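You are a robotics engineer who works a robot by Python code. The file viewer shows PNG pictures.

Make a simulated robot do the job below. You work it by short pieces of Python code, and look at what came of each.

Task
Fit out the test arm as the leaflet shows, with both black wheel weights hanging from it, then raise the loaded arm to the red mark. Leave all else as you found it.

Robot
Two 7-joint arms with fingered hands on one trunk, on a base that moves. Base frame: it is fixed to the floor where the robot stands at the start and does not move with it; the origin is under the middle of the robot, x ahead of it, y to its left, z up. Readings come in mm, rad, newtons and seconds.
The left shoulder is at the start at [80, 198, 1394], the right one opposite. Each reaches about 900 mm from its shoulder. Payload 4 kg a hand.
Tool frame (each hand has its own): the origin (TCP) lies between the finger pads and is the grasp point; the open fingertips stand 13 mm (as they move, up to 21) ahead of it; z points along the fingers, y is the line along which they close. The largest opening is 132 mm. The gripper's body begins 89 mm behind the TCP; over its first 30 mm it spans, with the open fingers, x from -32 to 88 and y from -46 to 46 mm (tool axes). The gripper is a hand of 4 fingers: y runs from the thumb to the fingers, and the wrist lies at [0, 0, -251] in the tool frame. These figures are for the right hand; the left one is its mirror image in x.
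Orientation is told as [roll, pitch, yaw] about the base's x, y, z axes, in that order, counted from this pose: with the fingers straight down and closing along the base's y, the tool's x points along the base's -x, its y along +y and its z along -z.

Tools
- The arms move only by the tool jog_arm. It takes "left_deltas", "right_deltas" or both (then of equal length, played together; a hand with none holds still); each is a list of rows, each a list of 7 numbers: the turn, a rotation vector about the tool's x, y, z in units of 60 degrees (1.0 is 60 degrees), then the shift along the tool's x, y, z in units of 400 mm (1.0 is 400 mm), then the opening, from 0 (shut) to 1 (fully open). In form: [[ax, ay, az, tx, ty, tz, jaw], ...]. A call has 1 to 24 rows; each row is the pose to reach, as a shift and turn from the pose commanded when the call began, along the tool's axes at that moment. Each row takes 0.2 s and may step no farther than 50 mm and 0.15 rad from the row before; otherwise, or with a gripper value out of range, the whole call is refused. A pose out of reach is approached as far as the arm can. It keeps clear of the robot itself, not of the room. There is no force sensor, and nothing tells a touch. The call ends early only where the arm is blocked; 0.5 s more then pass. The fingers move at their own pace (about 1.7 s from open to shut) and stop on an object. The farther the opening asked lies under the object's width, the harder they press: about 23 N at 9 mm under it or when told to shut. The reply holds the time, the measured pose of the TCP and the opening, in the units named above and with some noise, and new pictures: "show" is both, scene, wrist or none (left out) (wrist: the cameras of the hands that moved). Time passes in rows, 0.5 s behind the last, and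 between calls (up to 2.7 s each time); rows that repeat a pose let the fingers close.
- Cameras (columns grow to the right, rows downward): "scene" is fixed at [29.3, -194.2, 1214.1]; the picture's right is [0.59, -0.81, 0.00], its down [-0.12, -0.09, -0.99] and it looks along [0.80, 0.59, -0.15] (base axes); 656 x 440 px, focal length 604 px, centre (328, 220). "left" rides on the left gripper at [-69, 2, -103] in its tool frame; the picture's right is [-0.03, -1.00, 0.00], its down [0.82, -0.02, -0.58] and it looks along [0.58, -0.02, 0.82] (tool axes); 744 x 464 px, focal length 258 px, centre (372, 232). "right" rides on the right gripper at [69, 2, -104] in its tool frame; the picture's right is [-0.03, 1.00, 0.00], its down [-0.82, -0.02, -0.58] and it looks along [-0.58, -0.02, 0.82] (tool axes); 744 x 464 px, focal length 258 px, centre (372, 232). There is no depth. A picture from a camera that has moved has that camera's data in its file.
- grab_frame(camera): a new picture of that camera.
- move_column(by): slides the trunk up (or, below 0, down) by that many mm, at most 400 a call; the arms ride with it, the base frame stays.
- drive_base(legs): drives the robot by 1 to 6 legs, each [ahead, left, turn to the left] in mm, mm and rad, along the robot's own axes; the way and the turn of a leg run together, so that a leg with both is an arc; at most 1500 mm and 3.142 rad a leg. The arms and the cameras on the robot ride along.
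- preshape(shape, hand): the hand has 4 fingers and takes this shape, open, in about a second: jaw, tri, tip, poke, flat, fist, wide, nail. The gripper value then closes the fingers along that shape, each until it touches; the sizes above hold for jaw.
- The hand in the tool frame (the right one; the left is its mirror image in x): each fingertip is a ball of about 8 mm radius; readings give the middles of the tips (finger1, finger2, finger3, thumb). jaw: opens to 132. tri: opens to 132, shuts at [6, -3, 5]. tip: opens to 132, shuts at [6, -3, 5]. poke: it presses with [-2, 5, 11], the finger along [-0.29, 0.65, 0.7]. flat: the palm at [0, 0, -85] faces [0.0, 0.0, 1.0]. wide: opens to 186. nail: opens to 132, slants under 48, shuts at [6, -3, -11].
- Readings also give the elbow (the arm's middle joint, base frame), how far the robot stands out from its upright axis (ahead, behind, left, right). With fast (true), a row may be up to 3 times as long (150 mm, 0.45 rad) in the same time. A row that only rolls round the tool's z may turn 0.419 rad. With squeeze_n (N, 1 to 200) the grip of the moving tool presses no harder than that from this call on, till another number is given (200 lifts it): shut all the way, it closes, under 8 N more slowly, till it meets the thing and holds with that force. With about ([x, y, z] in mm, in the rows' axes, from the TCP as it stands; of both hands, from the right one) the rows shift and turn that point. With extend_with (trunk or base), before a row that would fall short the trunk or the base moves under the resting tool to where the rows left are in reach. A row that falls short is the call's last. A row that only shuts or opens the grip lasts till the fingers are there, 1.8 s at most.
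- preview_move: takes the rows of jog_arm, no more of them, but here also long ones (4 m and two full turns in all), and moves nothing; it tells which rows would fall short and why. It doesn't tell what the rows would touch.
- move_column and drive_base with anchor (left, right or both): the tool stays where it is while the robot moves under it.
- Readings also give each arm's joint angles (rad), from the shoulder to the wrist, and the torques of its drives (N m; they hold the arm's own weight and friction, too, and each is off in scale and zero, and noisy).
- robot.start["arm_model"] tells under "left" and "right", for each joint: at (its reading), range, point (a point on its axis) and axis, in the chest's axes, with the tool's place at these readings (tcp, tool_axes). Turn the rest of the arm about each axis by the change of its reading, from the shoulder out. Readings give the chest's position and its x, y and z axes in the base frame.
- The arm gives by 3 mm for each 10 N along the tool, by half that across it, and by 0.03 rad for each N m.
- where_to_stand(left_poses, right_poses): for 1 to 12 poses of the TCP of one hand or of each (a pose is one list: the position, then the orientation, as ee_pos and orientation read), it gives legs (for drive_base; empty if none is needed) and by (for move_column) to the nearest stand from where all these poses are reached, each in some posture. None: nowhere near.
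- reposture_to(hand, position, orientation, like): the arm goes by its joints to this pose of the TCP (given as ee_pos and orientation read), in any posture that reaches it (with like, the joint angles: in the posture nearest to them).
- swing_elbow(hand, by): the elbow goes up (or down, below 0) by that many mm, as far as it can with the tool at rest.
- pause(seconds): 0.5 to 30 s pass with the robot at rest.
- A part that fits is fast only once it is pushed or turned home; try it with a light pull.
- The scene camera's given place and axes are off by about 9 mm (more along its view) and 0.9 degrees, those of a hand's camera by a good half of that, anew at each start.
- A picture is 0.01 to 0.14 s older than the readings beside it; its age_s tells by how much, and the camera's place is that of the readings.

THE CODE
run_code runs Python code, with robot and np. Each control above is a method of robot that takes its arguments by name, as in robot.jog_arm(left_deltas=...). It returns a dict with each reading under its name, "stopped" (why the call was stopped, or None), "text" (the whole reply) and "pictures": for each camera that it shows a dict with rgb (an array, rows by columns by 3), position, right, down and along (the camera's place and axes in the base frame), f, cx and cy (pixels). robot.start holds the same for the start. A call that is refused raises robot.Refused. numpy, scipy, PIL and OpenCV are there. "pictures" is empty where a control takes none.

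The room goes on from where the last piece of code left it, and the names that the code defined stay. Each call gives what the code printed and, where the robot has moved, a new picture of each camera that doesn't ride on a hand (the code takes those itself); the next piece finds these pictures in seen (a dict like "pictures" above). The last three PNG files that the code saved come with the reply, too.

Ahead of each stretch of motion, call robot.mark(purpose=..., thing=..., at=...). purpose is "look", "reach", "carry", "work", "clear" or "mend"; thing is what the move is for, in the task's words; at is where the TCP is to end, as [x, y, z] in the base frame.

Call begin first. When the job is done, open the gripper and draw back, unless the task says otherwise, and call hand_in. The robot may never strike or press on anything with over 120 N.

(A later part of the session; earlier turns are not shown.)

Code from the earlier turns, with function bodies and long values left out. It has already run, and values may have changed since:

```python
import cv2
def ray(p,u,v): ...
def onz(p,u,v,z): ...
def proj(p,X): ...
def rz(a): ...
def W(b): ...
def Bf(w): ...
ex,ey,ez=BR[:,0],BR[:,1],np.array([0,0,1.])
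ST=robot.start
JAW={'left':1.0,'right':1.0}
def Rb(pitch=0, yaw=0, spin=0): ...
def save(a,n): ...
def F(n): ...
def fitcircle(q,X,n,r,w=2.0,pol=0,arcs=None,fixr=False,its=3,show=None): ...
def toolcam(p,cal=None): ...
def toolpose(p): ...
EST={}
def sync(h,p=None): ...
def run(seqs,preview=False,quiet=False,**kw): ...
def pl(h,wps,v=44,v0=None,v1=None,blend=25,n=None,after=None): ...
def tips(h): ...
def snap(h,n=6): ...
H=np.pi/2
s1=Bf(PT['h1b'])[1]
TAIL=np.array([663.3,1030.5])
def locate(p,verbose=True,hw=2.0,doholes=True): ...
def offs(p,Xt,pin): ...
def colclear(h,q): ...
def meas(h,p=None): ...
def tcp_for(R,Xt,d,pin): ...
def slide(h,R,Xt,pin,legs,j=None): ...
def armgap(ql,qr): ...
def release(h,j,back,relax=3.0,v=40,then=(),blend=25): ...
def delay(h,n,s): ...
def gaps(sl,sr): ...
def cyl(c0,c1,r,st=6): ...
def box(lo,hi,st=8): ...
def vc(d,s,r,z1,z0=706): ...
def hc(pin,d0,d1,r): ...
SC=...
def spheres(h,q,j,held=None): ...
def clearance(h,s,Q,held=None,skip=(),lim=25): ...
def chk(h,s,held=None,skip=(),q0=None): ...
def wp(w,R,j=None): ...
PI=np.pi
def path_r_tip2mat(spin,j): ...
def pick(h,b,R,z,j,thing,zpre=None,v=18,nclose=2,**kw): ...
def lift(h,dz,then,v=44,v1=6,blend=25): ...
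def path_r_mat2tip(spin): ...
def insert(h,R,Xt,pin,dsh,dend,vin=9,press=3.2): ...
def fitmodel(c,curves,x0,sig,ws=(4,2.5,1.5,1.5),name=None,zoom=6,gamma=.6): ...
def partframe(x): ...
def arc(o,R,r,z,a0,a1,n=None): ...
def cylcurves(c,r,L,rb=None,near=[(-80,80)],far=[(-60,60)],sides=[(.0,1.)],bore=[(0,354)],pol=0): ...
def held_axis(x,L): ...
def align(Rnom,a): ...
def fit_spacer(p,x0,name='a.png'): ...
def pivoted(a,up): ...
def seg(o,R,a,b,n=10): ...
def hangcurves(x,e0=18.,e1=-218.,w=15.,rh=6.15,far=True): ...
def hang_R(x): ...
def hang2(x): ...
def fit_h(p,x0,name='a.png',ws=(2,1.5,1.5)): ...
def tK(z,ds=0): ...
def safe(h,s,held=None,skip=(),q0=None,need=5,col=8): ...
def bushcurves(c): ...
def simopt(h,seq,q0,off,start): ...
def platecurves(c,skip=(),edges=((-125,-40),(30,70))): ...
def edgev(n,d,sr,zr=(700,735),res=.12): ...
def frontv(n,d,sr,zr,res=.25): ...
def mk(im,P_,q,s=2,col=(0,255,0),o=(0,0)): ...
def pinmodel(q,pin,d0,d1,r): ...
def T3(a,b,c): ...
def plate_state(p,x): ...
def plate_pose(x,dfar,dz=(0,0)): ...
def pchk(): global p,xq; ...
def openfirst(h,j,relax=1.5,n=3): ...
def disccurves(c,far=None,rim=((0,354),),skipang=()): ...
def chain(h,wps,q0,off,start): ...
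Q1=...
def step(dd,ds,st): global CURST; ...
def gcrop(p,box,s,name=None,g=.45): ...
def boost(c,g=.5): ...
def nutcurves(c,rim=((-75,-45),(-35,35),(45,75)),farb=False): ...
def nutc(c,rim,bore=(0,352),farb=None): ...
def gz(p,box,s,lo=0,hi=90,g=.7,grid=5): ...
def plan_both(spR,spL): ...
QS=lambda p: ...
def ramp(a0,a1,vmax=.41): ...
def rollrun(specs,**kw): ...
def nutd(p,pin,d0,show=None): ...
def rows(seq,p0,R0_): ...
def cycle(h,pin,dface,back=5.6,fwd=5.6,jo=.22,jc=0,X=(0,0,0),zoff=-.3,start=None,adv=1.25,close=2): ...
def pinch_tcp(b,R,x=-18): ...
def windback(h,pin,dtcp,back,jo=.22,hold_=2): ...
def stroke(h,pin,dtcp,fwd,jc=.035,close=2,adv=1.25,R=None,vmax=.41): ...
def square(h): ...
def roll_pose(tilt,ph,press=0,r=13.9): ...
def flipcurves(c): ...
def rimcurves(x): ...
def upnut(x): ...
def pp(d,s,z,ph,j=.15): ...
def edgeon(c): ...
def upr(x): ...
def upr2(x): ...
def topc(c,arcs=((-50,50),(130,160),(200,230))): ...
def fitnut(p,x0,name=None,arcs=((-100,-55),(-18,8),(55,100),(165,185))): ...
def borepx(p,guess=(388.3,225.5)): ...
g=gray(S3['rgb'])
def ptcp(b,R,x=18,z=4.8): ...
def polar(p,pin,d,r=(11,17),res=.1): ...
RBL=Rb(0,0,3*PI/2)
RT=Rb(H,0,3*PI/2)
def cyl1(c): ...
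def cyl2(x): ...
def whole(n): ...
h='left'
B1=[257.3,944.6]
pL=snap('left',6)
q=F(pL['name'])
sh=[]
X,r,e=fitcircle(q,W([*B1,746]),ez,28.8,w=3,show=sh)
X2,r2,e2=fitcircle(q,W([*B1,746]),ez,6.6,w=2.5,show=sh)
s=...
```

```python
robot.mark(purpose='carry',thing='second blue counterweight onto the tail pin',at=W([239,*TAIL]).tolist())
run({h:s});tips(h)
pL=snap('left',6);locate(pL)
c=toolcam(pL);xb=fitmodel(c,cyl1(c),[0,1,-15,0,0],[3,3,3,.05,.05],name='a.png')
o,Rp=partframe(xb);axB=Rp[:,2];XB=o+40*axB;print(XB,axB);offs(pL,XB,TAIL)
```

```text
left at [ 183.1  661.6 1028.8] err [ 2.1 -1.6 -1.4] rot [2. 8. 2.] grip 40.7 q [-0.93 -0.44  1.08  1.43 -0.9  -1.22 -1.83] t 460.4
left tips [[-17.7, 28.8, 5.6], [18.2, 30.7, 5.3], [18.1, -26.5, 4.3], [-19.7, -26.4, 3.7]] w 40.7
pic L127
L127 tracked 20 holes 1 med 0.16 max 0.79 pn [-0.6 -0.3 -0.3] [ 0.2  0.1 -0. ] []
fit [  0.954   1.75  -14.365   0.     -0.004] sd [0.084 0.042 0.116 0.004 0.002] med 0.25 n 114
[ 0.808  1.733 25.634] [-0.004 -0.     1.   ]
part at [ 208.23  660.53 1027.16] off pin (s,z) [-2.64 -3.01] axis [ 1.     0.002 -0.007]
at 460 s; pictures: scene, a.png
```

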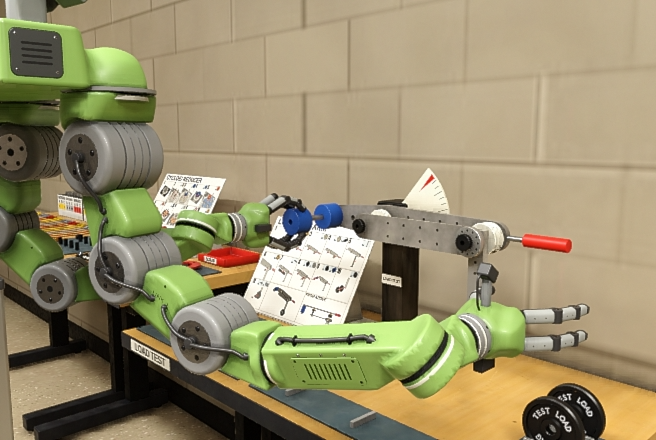

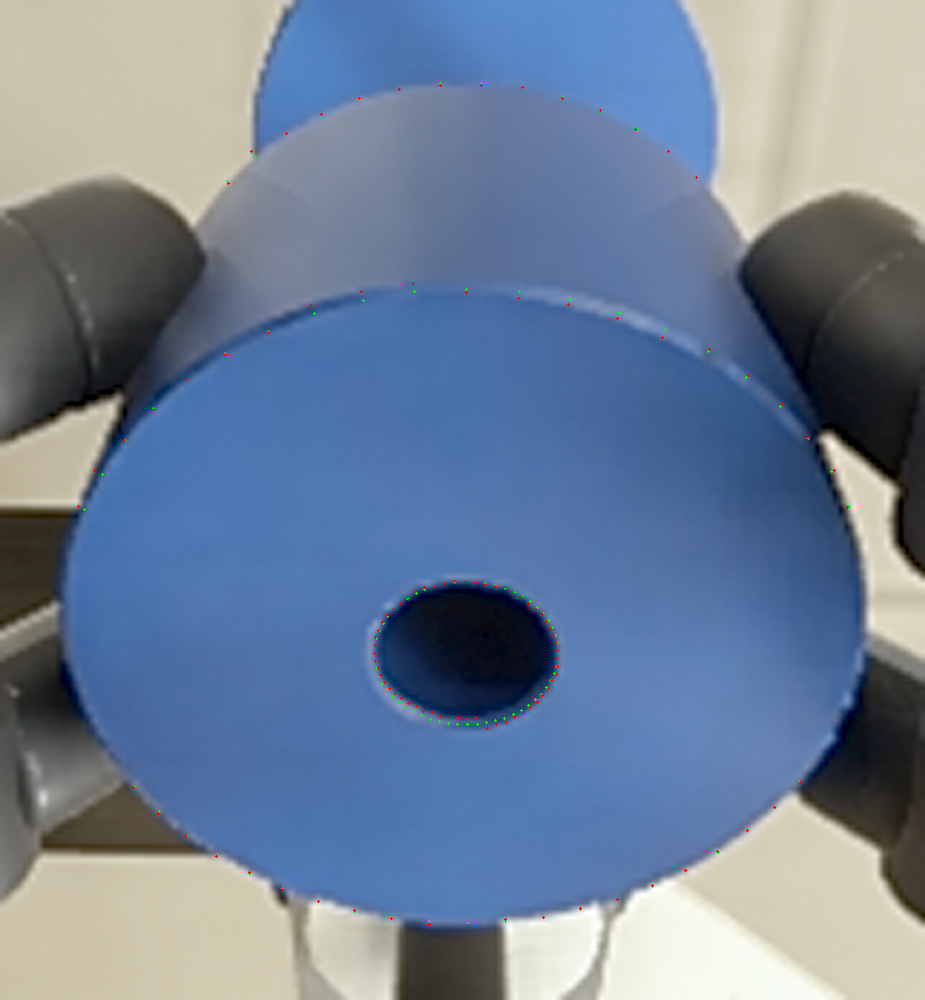

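```python
q=F(pL['name']);X,r,e=fitcircle(q,W([264.8,TAIL[0],TAIL[1]-.6]),ex,28.8,w=2,fixr=True,arcs=[(160,380)]);print('first weight',Bf(X).round(2),e)
sync(h,pL);RL=align(RT,axB)
run({h:slide(h,RL,XB,TAIL,[(186.5,3,3,2)])})
pL=snap('left',6);locate(pL);b=offs(pL,XB,TAIL)
sync(h,pL)
if abs(b[1:]-TAIL).max()<1.8:
    ok=insert(h,RL,XB,TAIL-[0,.3],223-XB[2],264.8-XB[2],press=3.2);print(ok)
    pL=snap('left',6);locate(pL);offs(pL,XB,TAIL)
    c=toolcam(pL);xb_=fitmodel(c,cyl1(c),xb,[3,3,3,.05,.05],name='a.png')
    t,R=toolpose(pL);print('near face',Bf(t+R@xb_[:3]).round(2))
```

```text
first weight [ 264.8   663.57 1029.72] 0.03401574691695292
sync left [ 1.6 -1.9 -1.1] [2.  7.5 2.1]
left at [ 187.4  665.3 1032. ] err [0.9 1.2 0.1] rot [-2. -5. -3.] grip 40.6 q [-0.91 -0.44  1.08  1.44 -0.9  -1.18 -1.84] t 461.5
pic L128
L128 tracked 18 holes 0 med 0.12 max 0.54 pn [-0.  -0.4 -1. ] [ 0.  -0.7  0.1] []
part at [ 212.77  663.76 1031.24] off pin (s,z) [0.59 1.08] axis [ 1.    -0.007  0.004]
sync left [0.6 0.7 1. ] [-1.9 -4.8 -3.9]
left at [ 204.9  663.4 1031.2] err [ 0.5 -0.6 -0.4] rot [ 3. -1.  1.] grip 40.6 q [-0.88 -0.4   1.08  1.39 -0.89 -1.15 -1.86] t 463.2
left at [ 239.   663.8 1032.1] err [-3.4 -0.3  0.5] rot [3. 4. 2.] grip 40.9 q [-0.8  -0.3   1.06  1.3  -0.87 -1.08 -1.91] t 465.3
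left tips [[-17.7, 28.8, 5.6], [17.7, 29.5, 4.0], [18.1, -26.5, 4.3], [-19.7, -26.4, 3.7]] w 40.9
True
pic L129
L129 tracked 17 holes 0 med 0.15 max 0.85 pn [0.1 0.7 0.1] [ 0.5 -0.5 -0.2] ['lh26']
part at [ 264.84  662.96 1030.1 ] off pin (s,z) [-0.21 -0.06] axis [ 1.    -0.001 -0.005]
fit [  0.532   1.428 -15.423  -0.015  -0.022] sd [0.078 0.043 0.116 0.003 0.002] med 0.25 n 109
near face [ 223.78  663.29 1030.62]
at 465 s; pictures: scene, a.png
```

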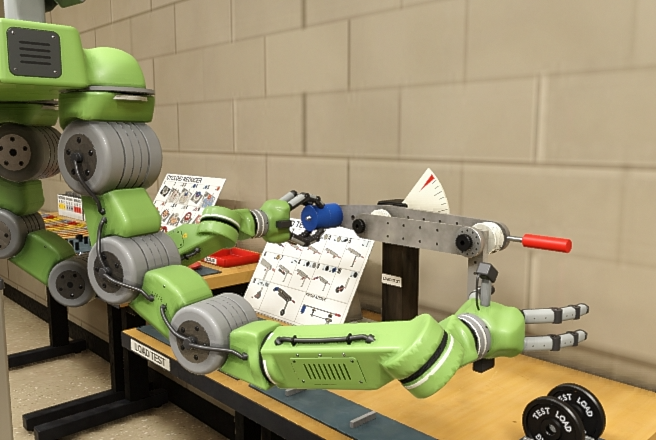

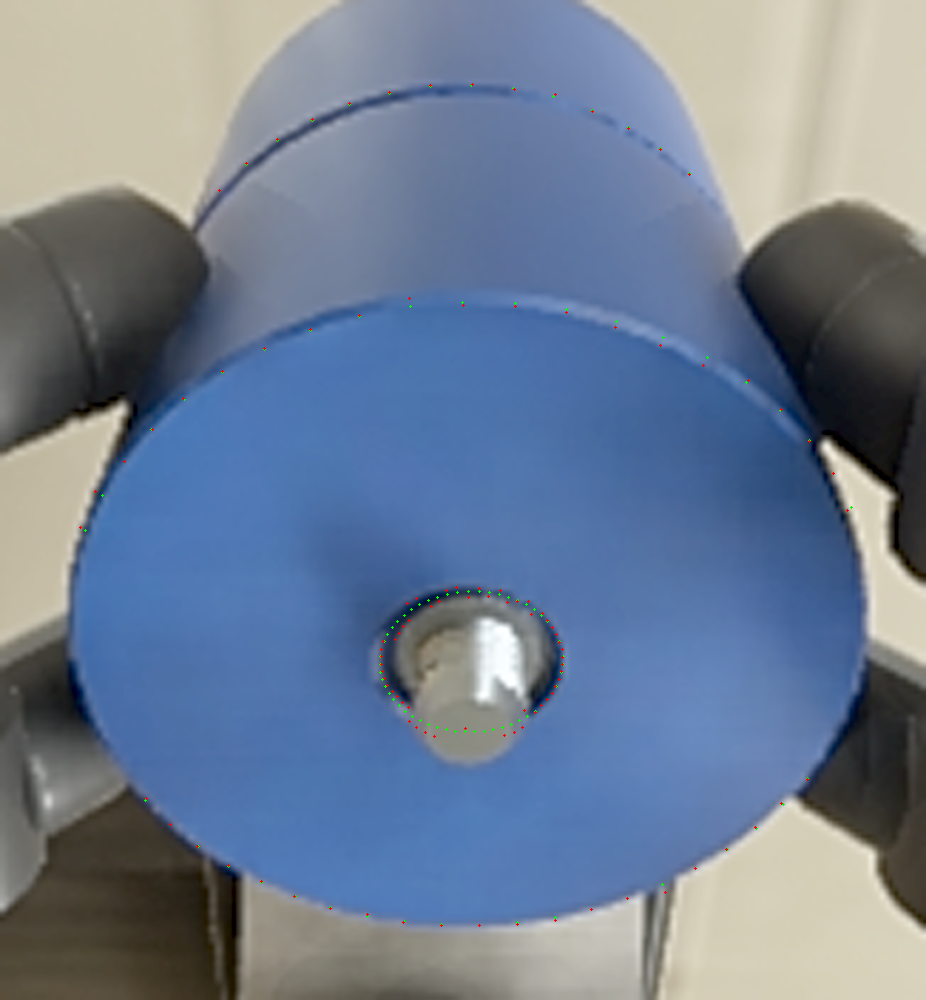

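```python
robot.mark(purpose='clear',thing='second blue counterweight',at=W([190,*TAIL]).tolist())
run({h:openfirst(h,.6,relax=3.2,n=3)})
pL=snap('left',6);locate(pL)
q=F(pL['name']);X,r,e=fitcircle(q,W([223.8,TAIL[0],TAIL[1]-.6]),ex,28.8,w=2.5,fixr=True);print('second weight',Bf(X).round(2),e)
save(gcrop(pL,(172,30,572,400),2.5,g=.7),'a.png')
```

```text
left at [ 239.7  664.2 1030. ] err [ 0.5  0.1 -1.6] rot [ 2. -0.  3.] grip 78.4 q [-0.8  -0.31  1.06  1.3  -0.88 -1.08 -1.9 ] t 467.1
pic L130
L130 tracked 17 holes 0 med 0.12 max 0.86 pn [ 0.5 -0.9 -0.2] [-0.4 -0.1  0.4] ['lh26']
second weight [ 223.8   664.82 1029.61] 0.13248033431301565
at 467 s; pictures: scene, a.png
```

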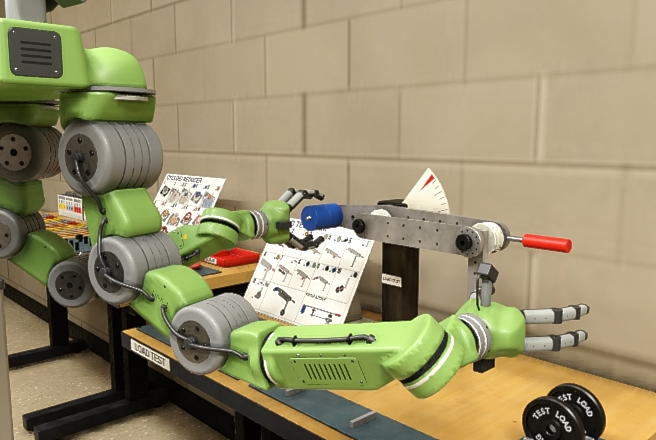

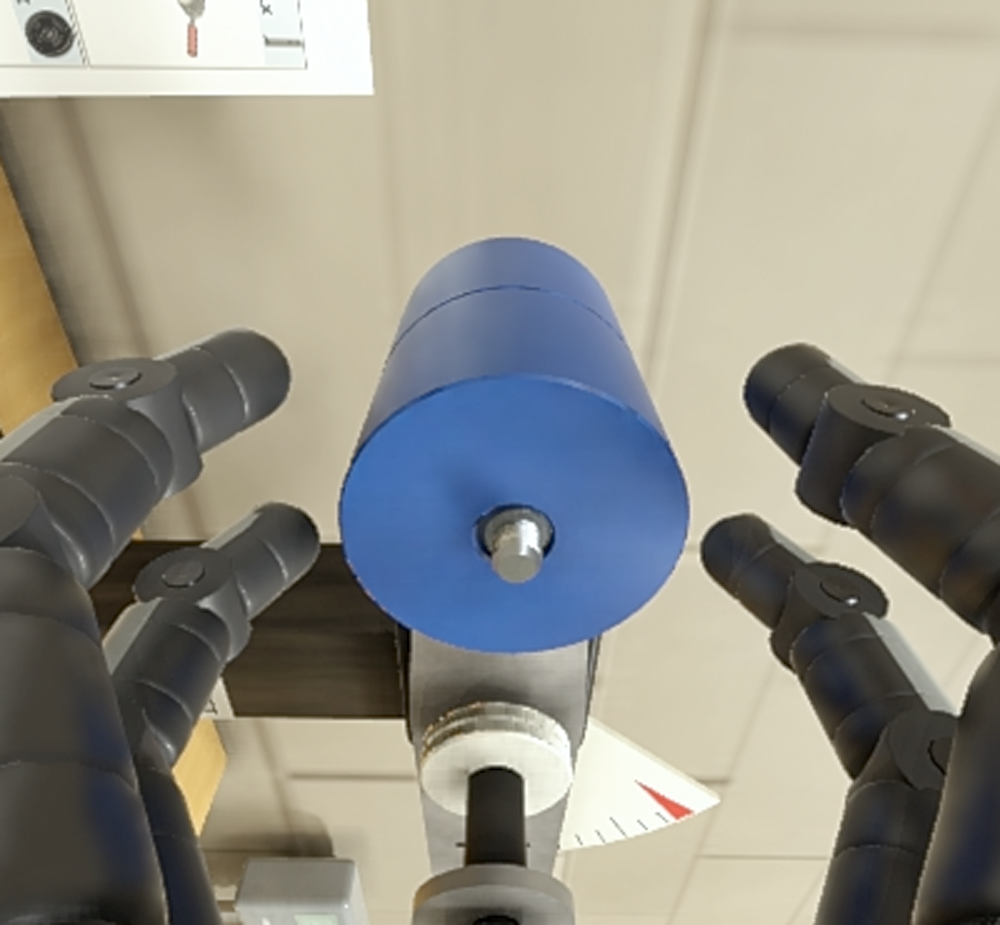

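```python
def onaxis(q,Y,pin):
    u=proj(q,Y);r=ray(q,*u);t=np.linalg.lstsq(np.c_[r,-ex],W([0,*pin])-q['position'],rcond=None)[0];return t[1],(Bf(q['position']+r*t[0])[1:]-pin).round(2),t[0]/np.linalg.norm(Y-q['position'])
for n in ['L125','L129','L130']:
    q=F(n);sh=[]
    Y,r,e=fitcircle(q,W([215,*TAIL]),ex,3.4,w=1.5,show=sh,its=4,arcs=[(20,160)],fixr=True);print(n,'end',onaxis(q,Y,TAIL),r,e)
q=F('L130');Y,r,e=fitcircle(q,W([225,*TAIL]),ex,28.8,w=2.5);o_=onaxis(q,Y,TAIL-[0,.6]);print('face',o_,r*o_[2])
ims=[]
for n in ['L125','L130']:
    q=F(n);u0=proj(q,W([219,*TAIL]));x0,y0=int(u0[0]-30),int(u0[1]-36);im=gcrop(q,(x0,y0,x0+60,y0+72),12,g=.7)
    for d,r in [(215,3),(216,4),(224.5,4),(225.5,6)]:
        for t in np.linspace(0,2*PI,24):
            u=proj(q,W([d,TAIL[0]+r*np.cos(t),TAIL[1]+r*np.sin(t)]));cv2.circle(im,tuple(((u-[x0,y0]+.5)*12).astype(int).tolist()),1,(255,0,0),-1)
    ims.append(im)
save(np.hstack(ims),'a.png')
```

```text
L125 end (np.float64(214.93744207748594), array([0.36, 3.06]), np.float64(0.9981498467258262)) 3.4 0.1706499840930245
L129 end (np.float64(217.19064826282707), array([0.01, 0.23]), np.float64(1.029584978030707)) 3.4 0.04997232104984417
L130 end (np.float64(217.82076474124813), array([0.01, 0.19]), np.float64(1.0379217293219356)) 3.4 0.04532160512324515
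face (np.float64(225.64365515471187), array([0.02, 0.27]), np.float64(1.0076277042466946)) 29.199501782586267
at 467 s; pictures: a.png
```

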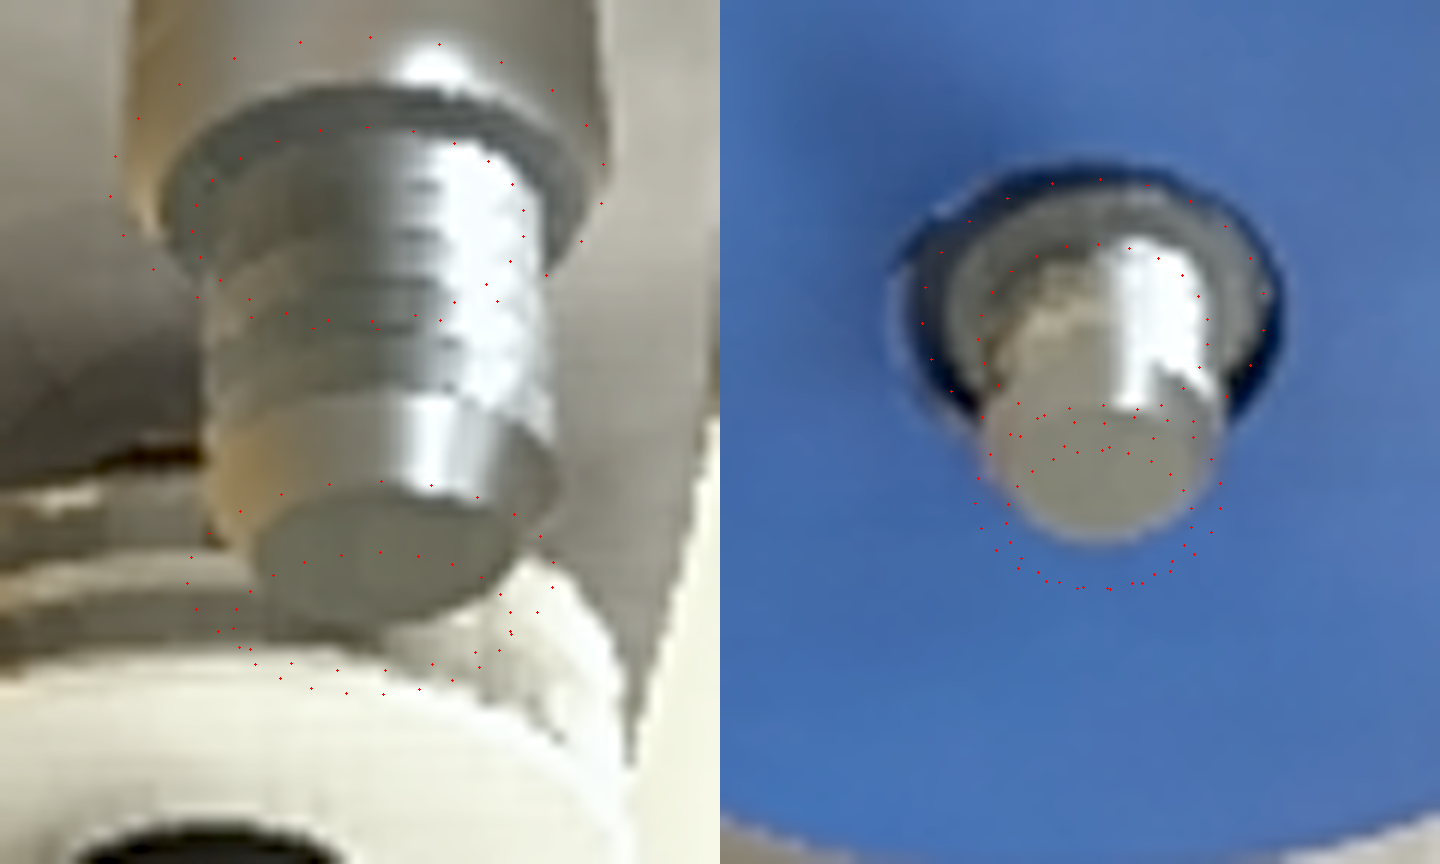

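```python
SC['blueOn']=hc(TAIL,225,304,29);TAILE=np.array([663.3,1030.35])
sync(h,pL)
N3=[284.2,1100.6];RN=Rb(0,0,PI)
tp=Bf(ptcp([*N3,717.6],RN,x=-18));print(tp)
s=pl(h,[(W([190,*TAIL]),RT,.6)],v=22,v0=8,v1=22)
s=pl(h,[(W([165,685,1010]),Rb(1.45,0,4.6),.55),wp([70,880,1020],Rb(.8,0,3.9),.4),wp([270,1085,1020],Rb(.1,0,PI+.05),.32),(W([tp[0],tp[1],752]),RN,.32)],v=42,v0=22,v1=6,after=s)
Q=chk(h,s);print(len(s))
s2=pl(h,[(W(tp),RN,.3)],v=12,after=s);chk(h,s2)
for k in ('nbench','nut3','wing','clamp'): print(k,SC[k].min(0).round(),SC[k].max(0).round())
```

```text
sync left [-0.3 -0.  -0.9] [ 2.5 -0.6  2. ]
[ 302.2 1100.6  722.4]
left check: column 30.0 end q [ 0.29  0.81  0.49  0.22  0.58 -1.83 -1.27] margins [0.96 0.53 0.41 0.18 1.96 0.98 1.11] miss 0.0 min|q6| 1.08
  near: {'blueOn': (14, 'finger', 1), 'nbench': (5, 'finger', 23), 'nut3': (22, 'finger', 23)} of 24
24
left check: column 30.0 end q [ 0.29  0.86  0.35  0.23  0.53 -1.73 -1.31] margins [0.96 0.53 0.41 0.18 1.96 0.98 1.11] miss 0.0 min|q6| 1.08
  near: {'blueOn': (14, 'finger', 1), 'nbench': (3, 'finger', 25), 'nut3': (5, 'finger', 27), 'bench': (3, 'finger', 28)} of 29
nbench [ -10. 1163.  765.] [ 500. 1500.  850.]
nut3 [ 269. 1086.  706.] [ 299. 1115.  721.]
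wing [222. 842. 706.] [275. 862. 728.]
clamp [ 145. 1055.  706.] [ 178. 1108.  720.]
at 467 s; pictures: none, as the robot has not moved
```

```python
SPN=PI+.6;RN=Rb(0,0,SPN)
tp=Bf(ptcp([*N3,717.6],RN,x=-18));print(tp)
s=pl(h,[(W([190,*TAIL]),RT,.6)],v=22,v0=8,v1=22)
s=pl(h,[(W([165,685,1010]),Rb(1.45,0,4.65),.55),wp([70,880,1020],Rb(.8,0,4.2),.4),wp([265,1072,1020],Rb(.1,0,SPN+.05),.31),(W([tp[0],tp[1],750]),RN,.30)],v=42,v0=22,v1=6,after=s)
Q=safe(h,s,need=8);print(len(s))
s2=pl(h,[(W(tp),RN,.3)],v=12,after=s);chk(h,s2)
robot.mark(purpose='reach',thing='last black nut',at=W(tp).tolist())
run({h:s})
pL=snap('left',8);locate(pL)
q=F(pL['name']);sh=[]
X,r,e=fitcircle(boost(q),W([*N3,721.6]),ez,4.3,w=2.5,show=sh,its=4);print(Bf(X).round(2),r,e)
save(gcrop(pL,(122,40,622,380),2.2,g=.6),'a.png')
```

```text
[ 299.056 1090.436  722.4  ]
left check: column 29.0 end q [ 0.28  0.76  0.54  0.23  0.59 -1.85 -1.84] margins [0.96 0.5  0.39 0.19 1.96 0.96 0.96] miss 0.0 min|q6| 1.08
  near: {'blueOn': (14, 'finger', 1), 'nbench': (14, 'finger', 20), 'nut3': (19, 'finger', 20)} of 21
21
left check: column 29.0 end q [ 0.28  0.8   0.42  0.24  0.55 -1.76 -1.89] margins [0.96 0.5  0.39 0.19 1.96 0.96 0.96] miss 0.0 min|q6| 1.08
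  near: {'blueOn': (14, 'finger', 1), 'nbench': (12, 'finger', 25), 'nut3': (5, 'finger', 24), 'bench': (3, 'finger', 25), 'leaflet': (24, 'finger', 25)} of 26
left at [ 298.8 1091.4  750.1] err [-0.2  1.   0.1] rot [1. 4. 4.] grip 39.7 q [ 0.28  0.72  0.58  0.27  0.62 -1.91 -1.81] t 472.0
pic L131
L131 tracked 13 holes 0 med 0.05 max 0.11 pn [-0.3 -0.  -0.5] [-0.2 -0.   0.3] []
[ 284.71 1100.63  721.6 ] 4.255460979586734 0.03419280249159824
at 472 s; pictures: scene, a.png
```

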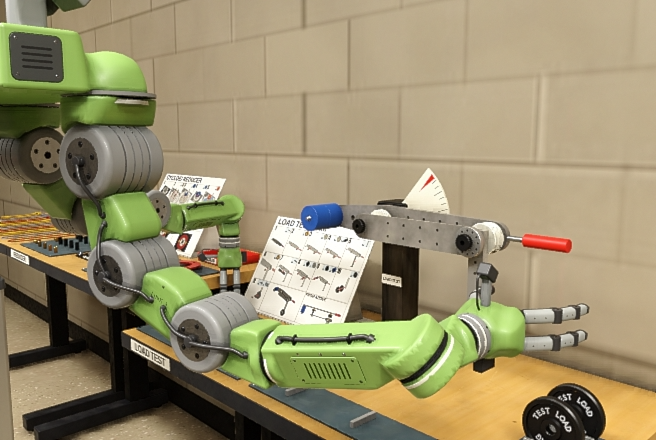

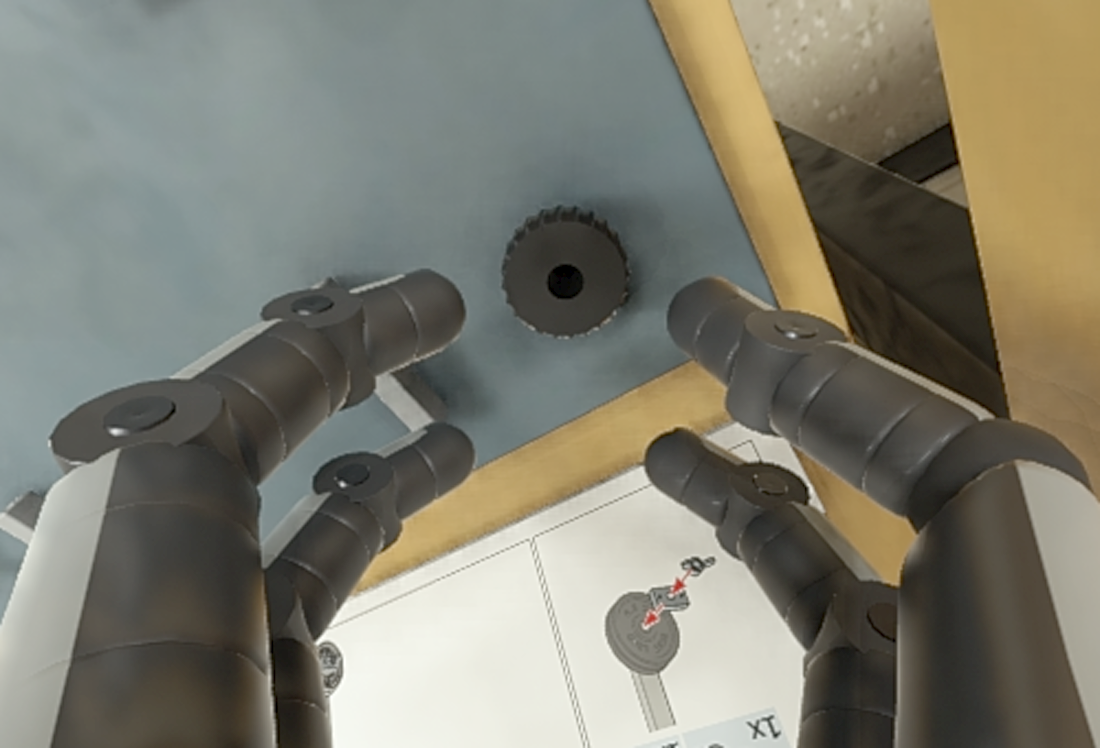

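```python
q=F('L131')
im=gcrop(q,(270,180,360,260),10,g=.6)
save(im,'a.png')
for u in [(293,211),(300,208),(316,233),(324,229)]: print(u,Bf(onz(q,*u,714)).round(1) if onz.__code__.co_argcount==4 else Bf(onz(q,u,714)).round(1))
print(SC['supports'].min(0),SC['supports'].max(0))
```

```text
(293, 211) [ 282.7 1041.   714. ]
(300, 208) [ 283.4 1046.   714. ]
(316, 233) [ 303.  1042.2  714. ]
(324, 229) [ 303.3 1048.5  714. ]
[ 42. 343. 706.] [106. 541. 719.]
at 472 s; pictures: a.png
```

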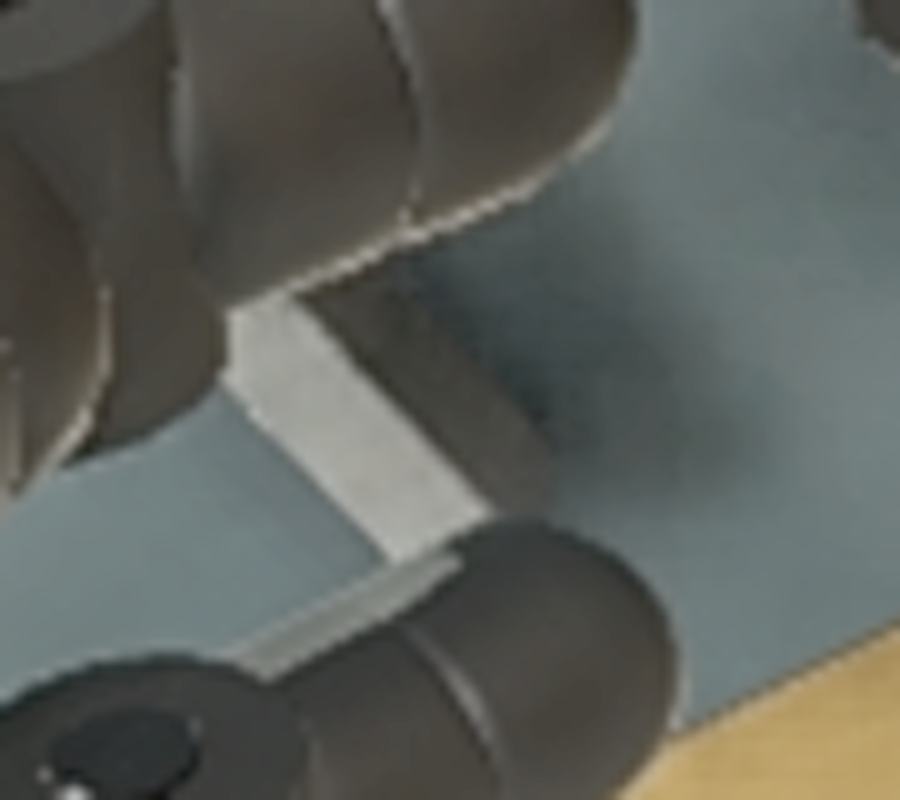

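```python
sync(h,pL);N3=[284.7,1100.6]
tp=ptcp([*N3,717.6],RN,x=-18.2)
s=pl(h,[(tp+[0,0,12],RN,.29),(tp,RN,.29)],v=10,v1=3,blend=4)
run({h:s});tips(h)
pL=snap('left',8);locate(pL)
def nutin(p,x0=(-18,0,.8),name=None,side=-1):
    c=boost(toolcam(p));Y,r,e=fitcircle(c,np.array(x0,float),np.array([0,0,1.]),4.3,w=3,its=4)
    k=4.27/r;Yk=c['position']+(Y-c['position'])*k
    Y2,r2,e2=fitcircle(c,Y,np.array([0,0,1.]),14.7,w=1.5,its=3,arcs=[(50,130)],fixr=True)
    print('bore on plane z=%.1f:'%x0[2],Y.round(2),'r %.2f e %.2f'%(r,e),'| scaled',Yk.round(1),'| rim',Y2.round(2));return Y
t,R=toolpose(pL);zt=float(R[:,2]@(W([*N3,721.6])-t));print('TCP',Bf(t).round(1),'top in tool z',zt)
nutin(pL,(-18,0,zt))
save(gcrop(pL,(252,110,492,290),4,g=.6),'a.png')
```

```text
sync left [-1.1  1.2  0. ] [-0.5  3.   4.1]
left at [ 300.9 1090.7  722.9] err [1.2 0.3 0.5] rot [ 8. -4. -3.] grip 39.5 q [ 0.27  0.75  0.48  0.28  0.56 -1.82 -1.86] t 473.8
left tips [[-17.9, 27.3, 4.8], [18.4, 27.3, 5.4], [17.8, -28.2, 4.6], [-17.9, -27.2, 4.8]] w 39.5
pic L132
L132 tracked 10 holes 0 med 0.07 max 0.26 pn [-0.3  0.2 -1.5] [-0.7 -0.5  0.3] []
TCP [ 300.8 1090.9  723.1] top in tool z 1.533354355063919
bore on plane z=1.5: [-18.91   0.92   1.53] r 4.28 e 0.03 | scaled [-19.    0.9   1.3] | rim [-19.7    1.45   1.53]
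at 474 s; pictures: scene, a.png
```

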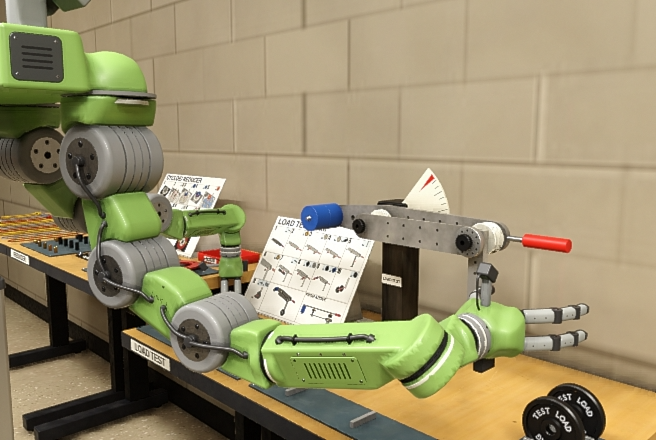

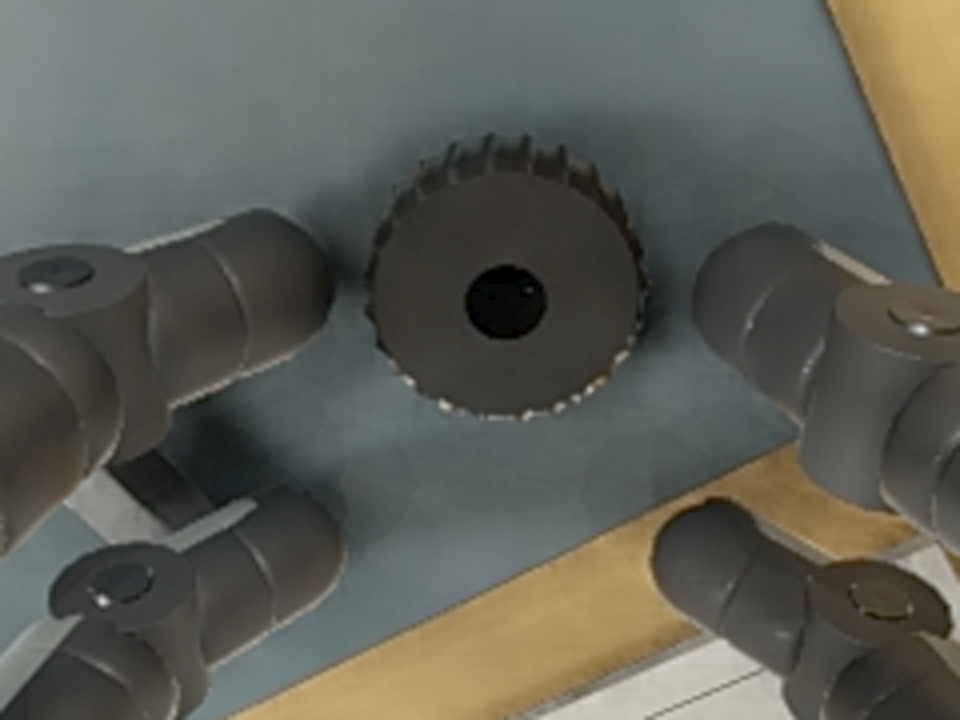

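```python
p0,R=EST[h];p1=p0+R@[-.9,.8,.9]
run({h:[(p1,R,.24),(p1,R,.24),(p1,R,.2),(p1,R,.16),(p1,R,.16)]});tips(h)
robot.mark(purpose='carry',thing='last black nut to the tail pin',at=W([201,*TAIL]).tolist())
run({h:pl(h,[(p1+[0,0,24],R,.16)],v=8,v0=3,v1=8)});tips(h)
pL=snap('left',8);locate(pL)
Y=nutin(pL,(-18,0,.7))
save(gcrop(pL,(252,110,492,290),4,g=.6),'a.png')
```

```text
left at [ 299.6 1090.2  721.6] err [1.1 0.  0.1] rot [ 8. -4. -3.] grip 27.0 q [ 0.27  0.74  0.49  0.29  0.57 -1.82 -1.86] t 475.3
left tips [[-17.9, 18.6, 3.2], [18.7, 6.7, -1.5], [18.1, -6.0, -1.3], [-17.9, -20.6, 4.0]] w 27.0
left at [ 298.8 1089.7  745.7] err [ 0.3 -0.4  0.2] rot [ 8. -3. -4.] grip 27.1 q [ 0.27  0.7   0.58  0.28  0.6  -1.9  -1.82] t 476.6
left tips [[-18.2, 18.6, 3.3], [18.7, 6.7, -1.5], [18.1, -6.0, -1.3], [-17.9, -20.6, 4.0]] w 27.1
pic L133
L133 tracked 12 holes 0 med 0.10 max 0.32 pn [-0.2 -0.3  1.2] [ 0.6 -0.7 -0.2] []
bore on plane z=0.7: [-18.21  -0.77   0.7 ] r 4.35 e 0.04 | scaled [-19.1  -0.7  -1.1] | rim [-19.14  -0.64   0.7 ]
at 477 s; pictures: scene, a.png
```

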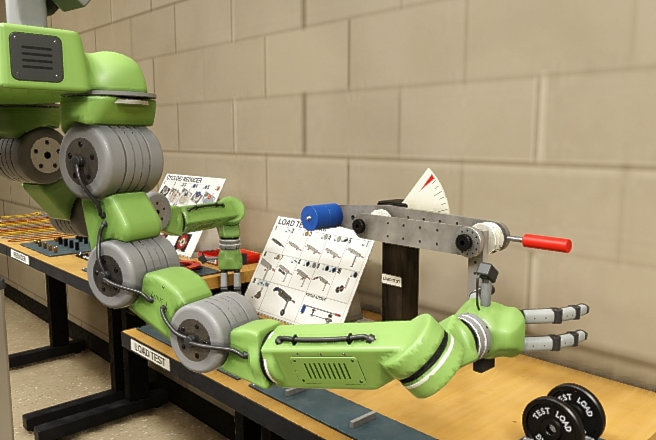

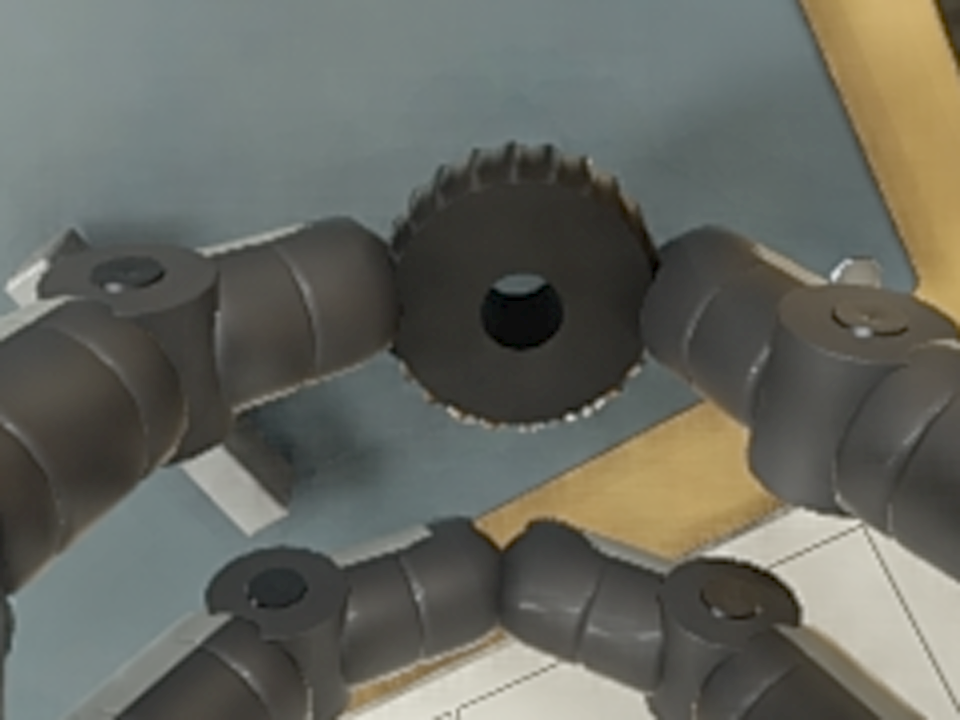

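```python
del SC['nut3']
XN=np.array([-18.2,-.77,0.]);R0n=Rb(H,0,.02)
p0,R=EST[h]
s=pl(h,[wp([270,1060,1030],Rb(.08,0,SPN-.45),.16),wp([150,950,1035],Rb(.5,0,2.3),.16),wp([10,780,1025],Rb(1.1,0,1.1),.16),(tcp_for(Rb(1.5,0,.2),XN,172,TAILE+[6,-6]),Rb(1.5,0,.2),.16),(tcp_for(R0n,XN,192,TAILE),R0n,.16)],v=40,v0=10,v1=5)
Q=safe(h,s,held=[(-18,0,7,16)],need=6);print(len(s),Q[:,6].round(2))
print([Bf(x[0]).round(0).tolist() for x in s[-6:]])
s1=[(tcp_for(R0n@rz(a),XN,204+1.25*a/(2*PI),TAILE),R0n@rz(a),.16) for a in ramp(0,5.5,.146)]
Q1=chk(h,s1,q0=Q[-1,:7]);print([round(colclear(h,q)) for q in Q1]);print(Q1[::6].round(2))
```

```text
left check: column 22.0 end q [-0.89 -0.45  1.1   1.37 -0.93 -1.16  2.89] margins [0.95 0.39 0.12 0.24 1.93 0.91 0.11] miss 0.0 min|q6| 1.1
  near: {'nbench': (18, 'finger', 0), 'bench': (19, 'held', 0), 'blueOn': (10, 'held', 35), 'tailPin': (0, 'held', 35)} of 36
Traceback (most recent call last):
  File "code224", line 5, in <module>
    Q=safe(h,s,held=[(-18,0,7,16)],need=6);print(len(s),Q[:,6].round(2))
  File "code83", line 5, in safe
    if bad or cl<col or Q[:,7].max()>3: raise RuntimeError(f'not run: {bad} column {cl:.0f} miss {Q[:,7].max():.1f}')
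                                        ^^^^^^^^^^^^^^^^^^^^^^^^^^^^^^^^^^^^^^^^^^^^^^^^^^^^^^^^^^^^^^^^^^^^^^^^^^^^^
RuntimeError: not run: {'tailPin': (0, 'held', 35)} column 22 miss 0.0
at 477 s; pictures: none, as the robot has not moved
```

```python
R0n=Rb(H,0,.14)
HN=[(-18+10*np.cos(t),10*np.sin(t),5.5,5.5) for t in np.linspace(0,2*PI,9)[:-1]]+[(-18,0,8,8)]
s=pl(h,[wp([270,1060,1030],Rb(.08,0,SPN-.45),.16),wp([150,950,1035],Rb(.5,0,2.3),.16),wp([10,780,1025],Rb(1.1,0,1.15),.16),(tcp_for(Rb(1.5,0,.3),XN,172,TAILE+[6,-6]),Rb(1.5,0,.3),.16),(tcp_for(R0n,XN,191,TAILE),R0n,.16)],v=42,v0=10,v1=5)
Q=safe(h,s,held=HN,need=6);print(len(s),Q[:,6].round(2))
print([Bf(x[0]).round(0).tolist() for x in s[-6:]])
s1=[(tcp_for(R0n@rz(a),XN,204+1.25*a/(2*PI),TAILE),R0n@rz(a),.16) for a in ramp(0,5.5,.146)]
Q1=chk(h,s1,q0=Q[-1,:7]);print([round(colclear(h,q)) for q in Q1]);print(Q1[::6].round(2))
```

```text
left check: column 21.0 end q [-0.89 -0.47  1.13  1.36 -0.94 -1.15  2.78] margins [0.96 0.4  0.12 0.24 1.93 0.91 0.22] miss 0.0 min|q6| 1.11
  near: {'nbench': (18, 'finger', 0), 'blueOn': (18, 'held', 33), 'tailPin': (8, 'held', 33)} of 34
34 [-1.79 -1.69 -1.55 -1.4  -1.27 -1.15 -1.04 -0.92 -0.81 -0.69 -0.57 -0.44 -0.31 -0.19 -0.08  0.03  0.15  0.28  0.42  0.58  0.77  0.98  1.2   1.39  1.54  1.71
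  1.88  2.06  2.24  2.42  2.59  2.7   2.76  2.78]
[[189.0, 703.0, 981.0], [180.0, 689.0, 994.0], [175.0, 677.0, 1006.0], [183.0, 670.0, 1010.0], [189.0, 667.0, 1012.0], [191.0, 667.0, 1012.0]]
left check: column 98.0 end q [-0.89 -0.65  1.65  0.8  -1.1  -1.08 -2.49] margins [0.97 0.5  0.   0.75 1.76 1.74 0.31] miss 0.0 min|q6| 1.08
  near: {'tailPin': (5, 'finger', 38), 'blueOn': (7, 'finger', 19)} of 39
[101, 100, 100, 99, 99, 98, 98, 98, 98, 98, 98, 98, 98, 98, 99, 99, 99, 99, 99, 100, 100, 100, 100, 100, 100, 100, 100, 101, 101, 101, 101, 101, 101, 101, 101, 101, 101, 101, 101]
[[-0.86 -0.45  1.14  1.32 -0.93 -1.12  2.69  0.  ]
 [-0.84 -0.57  1.32  1.24 -0.95 -1.08  1.84  0.  ]
 [-0.84 -0.65  1.48  1.13 -0.96 -1.08  0.99  0.  ]
 [-0.86 -0.65  1.58  1.01 -0.98 -1.09  0.15  0.  ]
 [-0.89 -0.62  1.62  0.9  -1.02 -1.11 -0.66  0.  ]
 [-0.9  -0.61  1.64  0.81 -1.06 -1.11 -1.46  0.  ]
 [-0.89 -0.64  1.65  0.79 -1.1  -1.09 -2.28  0.  ]]
at 477 s; pictures: none, as the robot has not moved
```

```python
run({h:s});tips(h)
pL=snap('left',8);locate(pL)
c=boost(toolcam(pL))
def nutcurves(c):
    def f(x):
        o,R=partframe(x);v=R.T@(c['position']-o);a=np.degrees(np.arctan2(v[1],v[0]))
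        return [(arc(o,R,4.28,0,a,a+350,n=40),0),(arc(o,R,x[5],0,a+125,a+235,n=24),0),(arc(o,R,x[5],10,a-50,a+50,n=24),0)]
    return lambda x:f(np.r_[x[:5],0,x[5]][[0,1,2,3,4,5]]) if 0 else g(x,c)
def g(x,c):
    o,R=partframe(x[:5]);v=R.T@(c['position']-o);a=np.degrees(np.arctan2(v[1],v[0]))
    return [(arc(o,R,4.28,0,a,a+350,n=40),0),(arc(o,R,x[5],0,a+125,a+235,n=24),0),(arc(o,R,x[5],10,a-50,a+50,n=24),0)]
xn=fitmodel(c,lambda x:g(x,c),[-18.2,-.77,.5,0,0,14.8],[1.5,1.5,1.5,.1,.1,.3],ws=(3,2,1.5),name='a.png',zoom=10,gamma=1)
c0=boost(toolcam(L133));xn0=fitmodel(c0,lambda x:g(x,c0),[-18.2,-.77,.5,0,0,14.8],[1.5,1.5,1.5,.1,.1,.3],ws=(3,2,1.5))
c1=boost(toolcam(L132));xn1=fitmodel(c1,lambda x:g(x,c1),[-18.9,.9,1.5,0,0,14.8],[1.5,1.5,1.5,.1,.1,.3],ws=(3,2,1.5))
save(np.hstack([gcrop(L133,(292,110,452,270),4,g=.5),gcrop(pL,(292,110,452,270),4,g=.5)]),'b.png')
```

```text
left at [ 189.   664.4 1011.5] err [-2.  -2.2 -0.9] rot [ 4. -3.  0.] grip 27.1 q [-0.91 -0.48  1.13  1.35 -0.95 -1.16  2.79] t 485.0
left tips [[-18.2, 18.6, 3.3], [18.7, 6.7, -1.5], [18.1, -6.0, -1.3], [-17.9, -20.6, 4.0]] w 27.1
pic L134
L134 tracked 39 holes 1 med 0.08 max 0.63 pn [-0.1 -0.1 -0. ] [ 0.7  0.3 -0.5] []
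fit [-17.897  -0.651   1.517   0.011   0.031  14.02 ] sd [0.34  0.065 0.709 0.015 0.011 0.115] med 0.26 n 88
fit [-18.185  -0.763   0.717  -0.019   0.007  13.862] sd [0.334 0.066 0.698 0.014 0.01  0.112] med 0.24 n 88
fit [-18.401   0.891   2.55   -0.026   0.023  13.939] sd [0.321 0.058 0.689 0.015 0.01  0.111] med 0.14 n 88
at 485 s; pictures: scene, a.png, b.png
```

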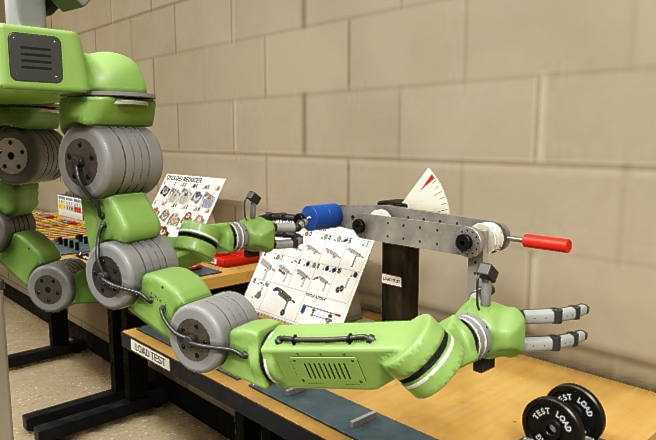

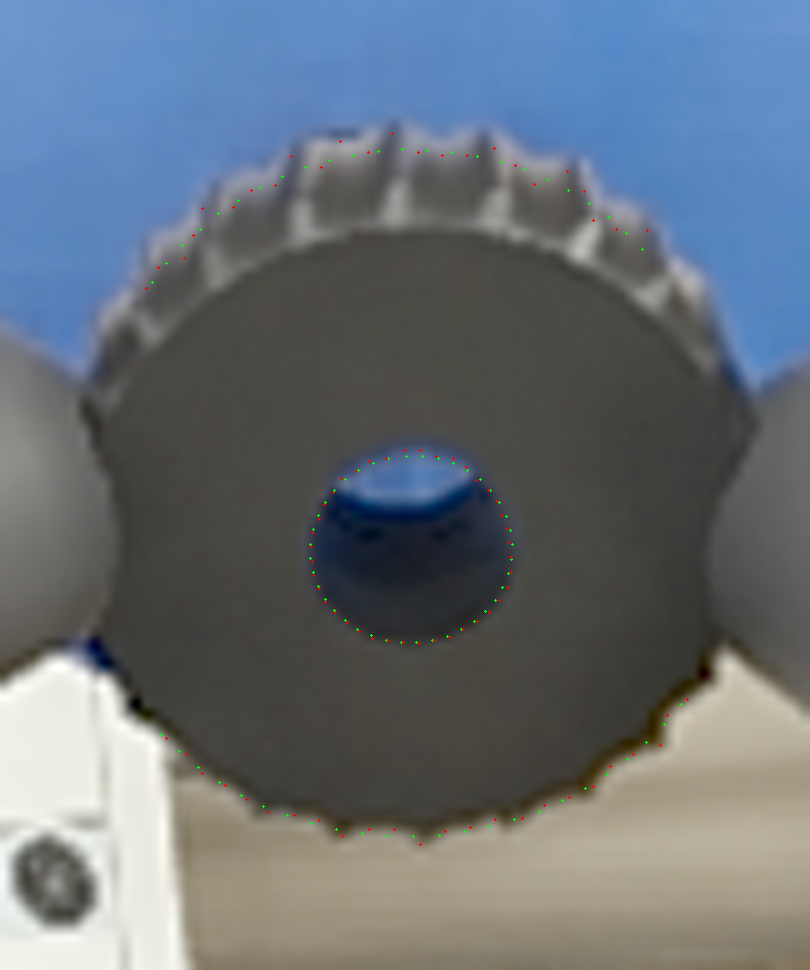

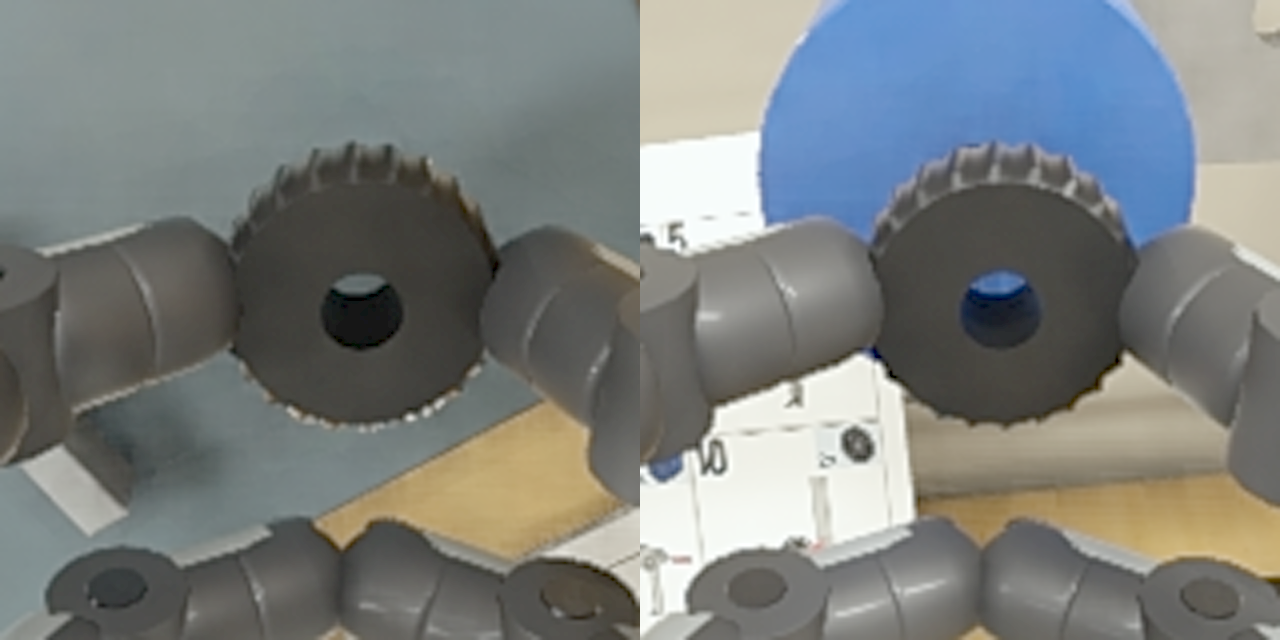

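```python
XN=np.array([-18.3,-.75,0.])
offs(pL,XN,TAILE);sync(h,pL)
run({h:slide(h,R0n,XN,TAILE,[(198,3.5,3,2)],j=.16)})
pL=snap('left',6);locate(pL);b=offs(pL,XN,TAILE);sync(h,pL)
assert abs(b[1:]-TAILE).max()<1.6
run({h:slide(h,R0n,XN,TAILE,[(204.8,2,2,2)],j=.16)});tips(h)
pL=snap('left',6);locate(pL);b=offs(pL,XN,TAILE);nutd(pL,TAILE,203)
save(gcrop(pL,(292,110,452,270),5,g=.5),'a.png')
```

```text
part at [ 189.2   660.93 1029.62] off pin (s,z) [-2.37 -0.73] axis [1.    0.    0.003]
sync left [-1.8 -2.3 -0.8] [ 5.3 -2.6  0.3]
left at [ 197.6  668.  1012.5] err [-0.4  1.4  0.2] rot [-0.  3. -2.] grip 27.1 q [-0.88 -0.47  1.14  1.35 -0.93 -1.14  2.77] t 486.3
pic L135
L135 tracked 40 holes 1 med 0.10 max 1.17 pn [-0.7 -0.1  0.3] [ 0.6 -0.5 -0.4] ['lh37']
part at [ 197.71  664.59 1030.54] off pin (s,z) [1.29 0.19] axis [ 1.    -0.002 -0.004]
sync left [-0.3  1.3  0.2] [-0.2  3.6 -1.6]
left at [ 202.5  666.3 1013.2] err [-2.3 -0.3  0.9] rot [-3. -4. -2.] grip 27.2 q [-0.87 -0.45  1.13  1.33 -0.94 -1.12  2.77] t 487.3
left tips [[-18.0, 19.4, 3.0], [18.7, 6.7, -1.5], [18.1, -6.0, -1.3], [-18.6, -18.7, 4.2]] w 27.2
pic L136
L136 tracked 43 holes 1 med 0.07 max 1.48 pn [-0.6  1.1 -0.1] [ 0.1  0.1 -0.8] ['lh37']
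part at [ 202.61  663.04 1030.76] off pin (s,z) [-0.26  0.41] axis [ 1.    -0.001  0.003]
L136 nut face d 202.44 miss [0.05 0.  ] r 4.25 e 0.04 TCP [ 202.67  666.26 1012.73]
at 487 s; pictures: scene, a.png
```

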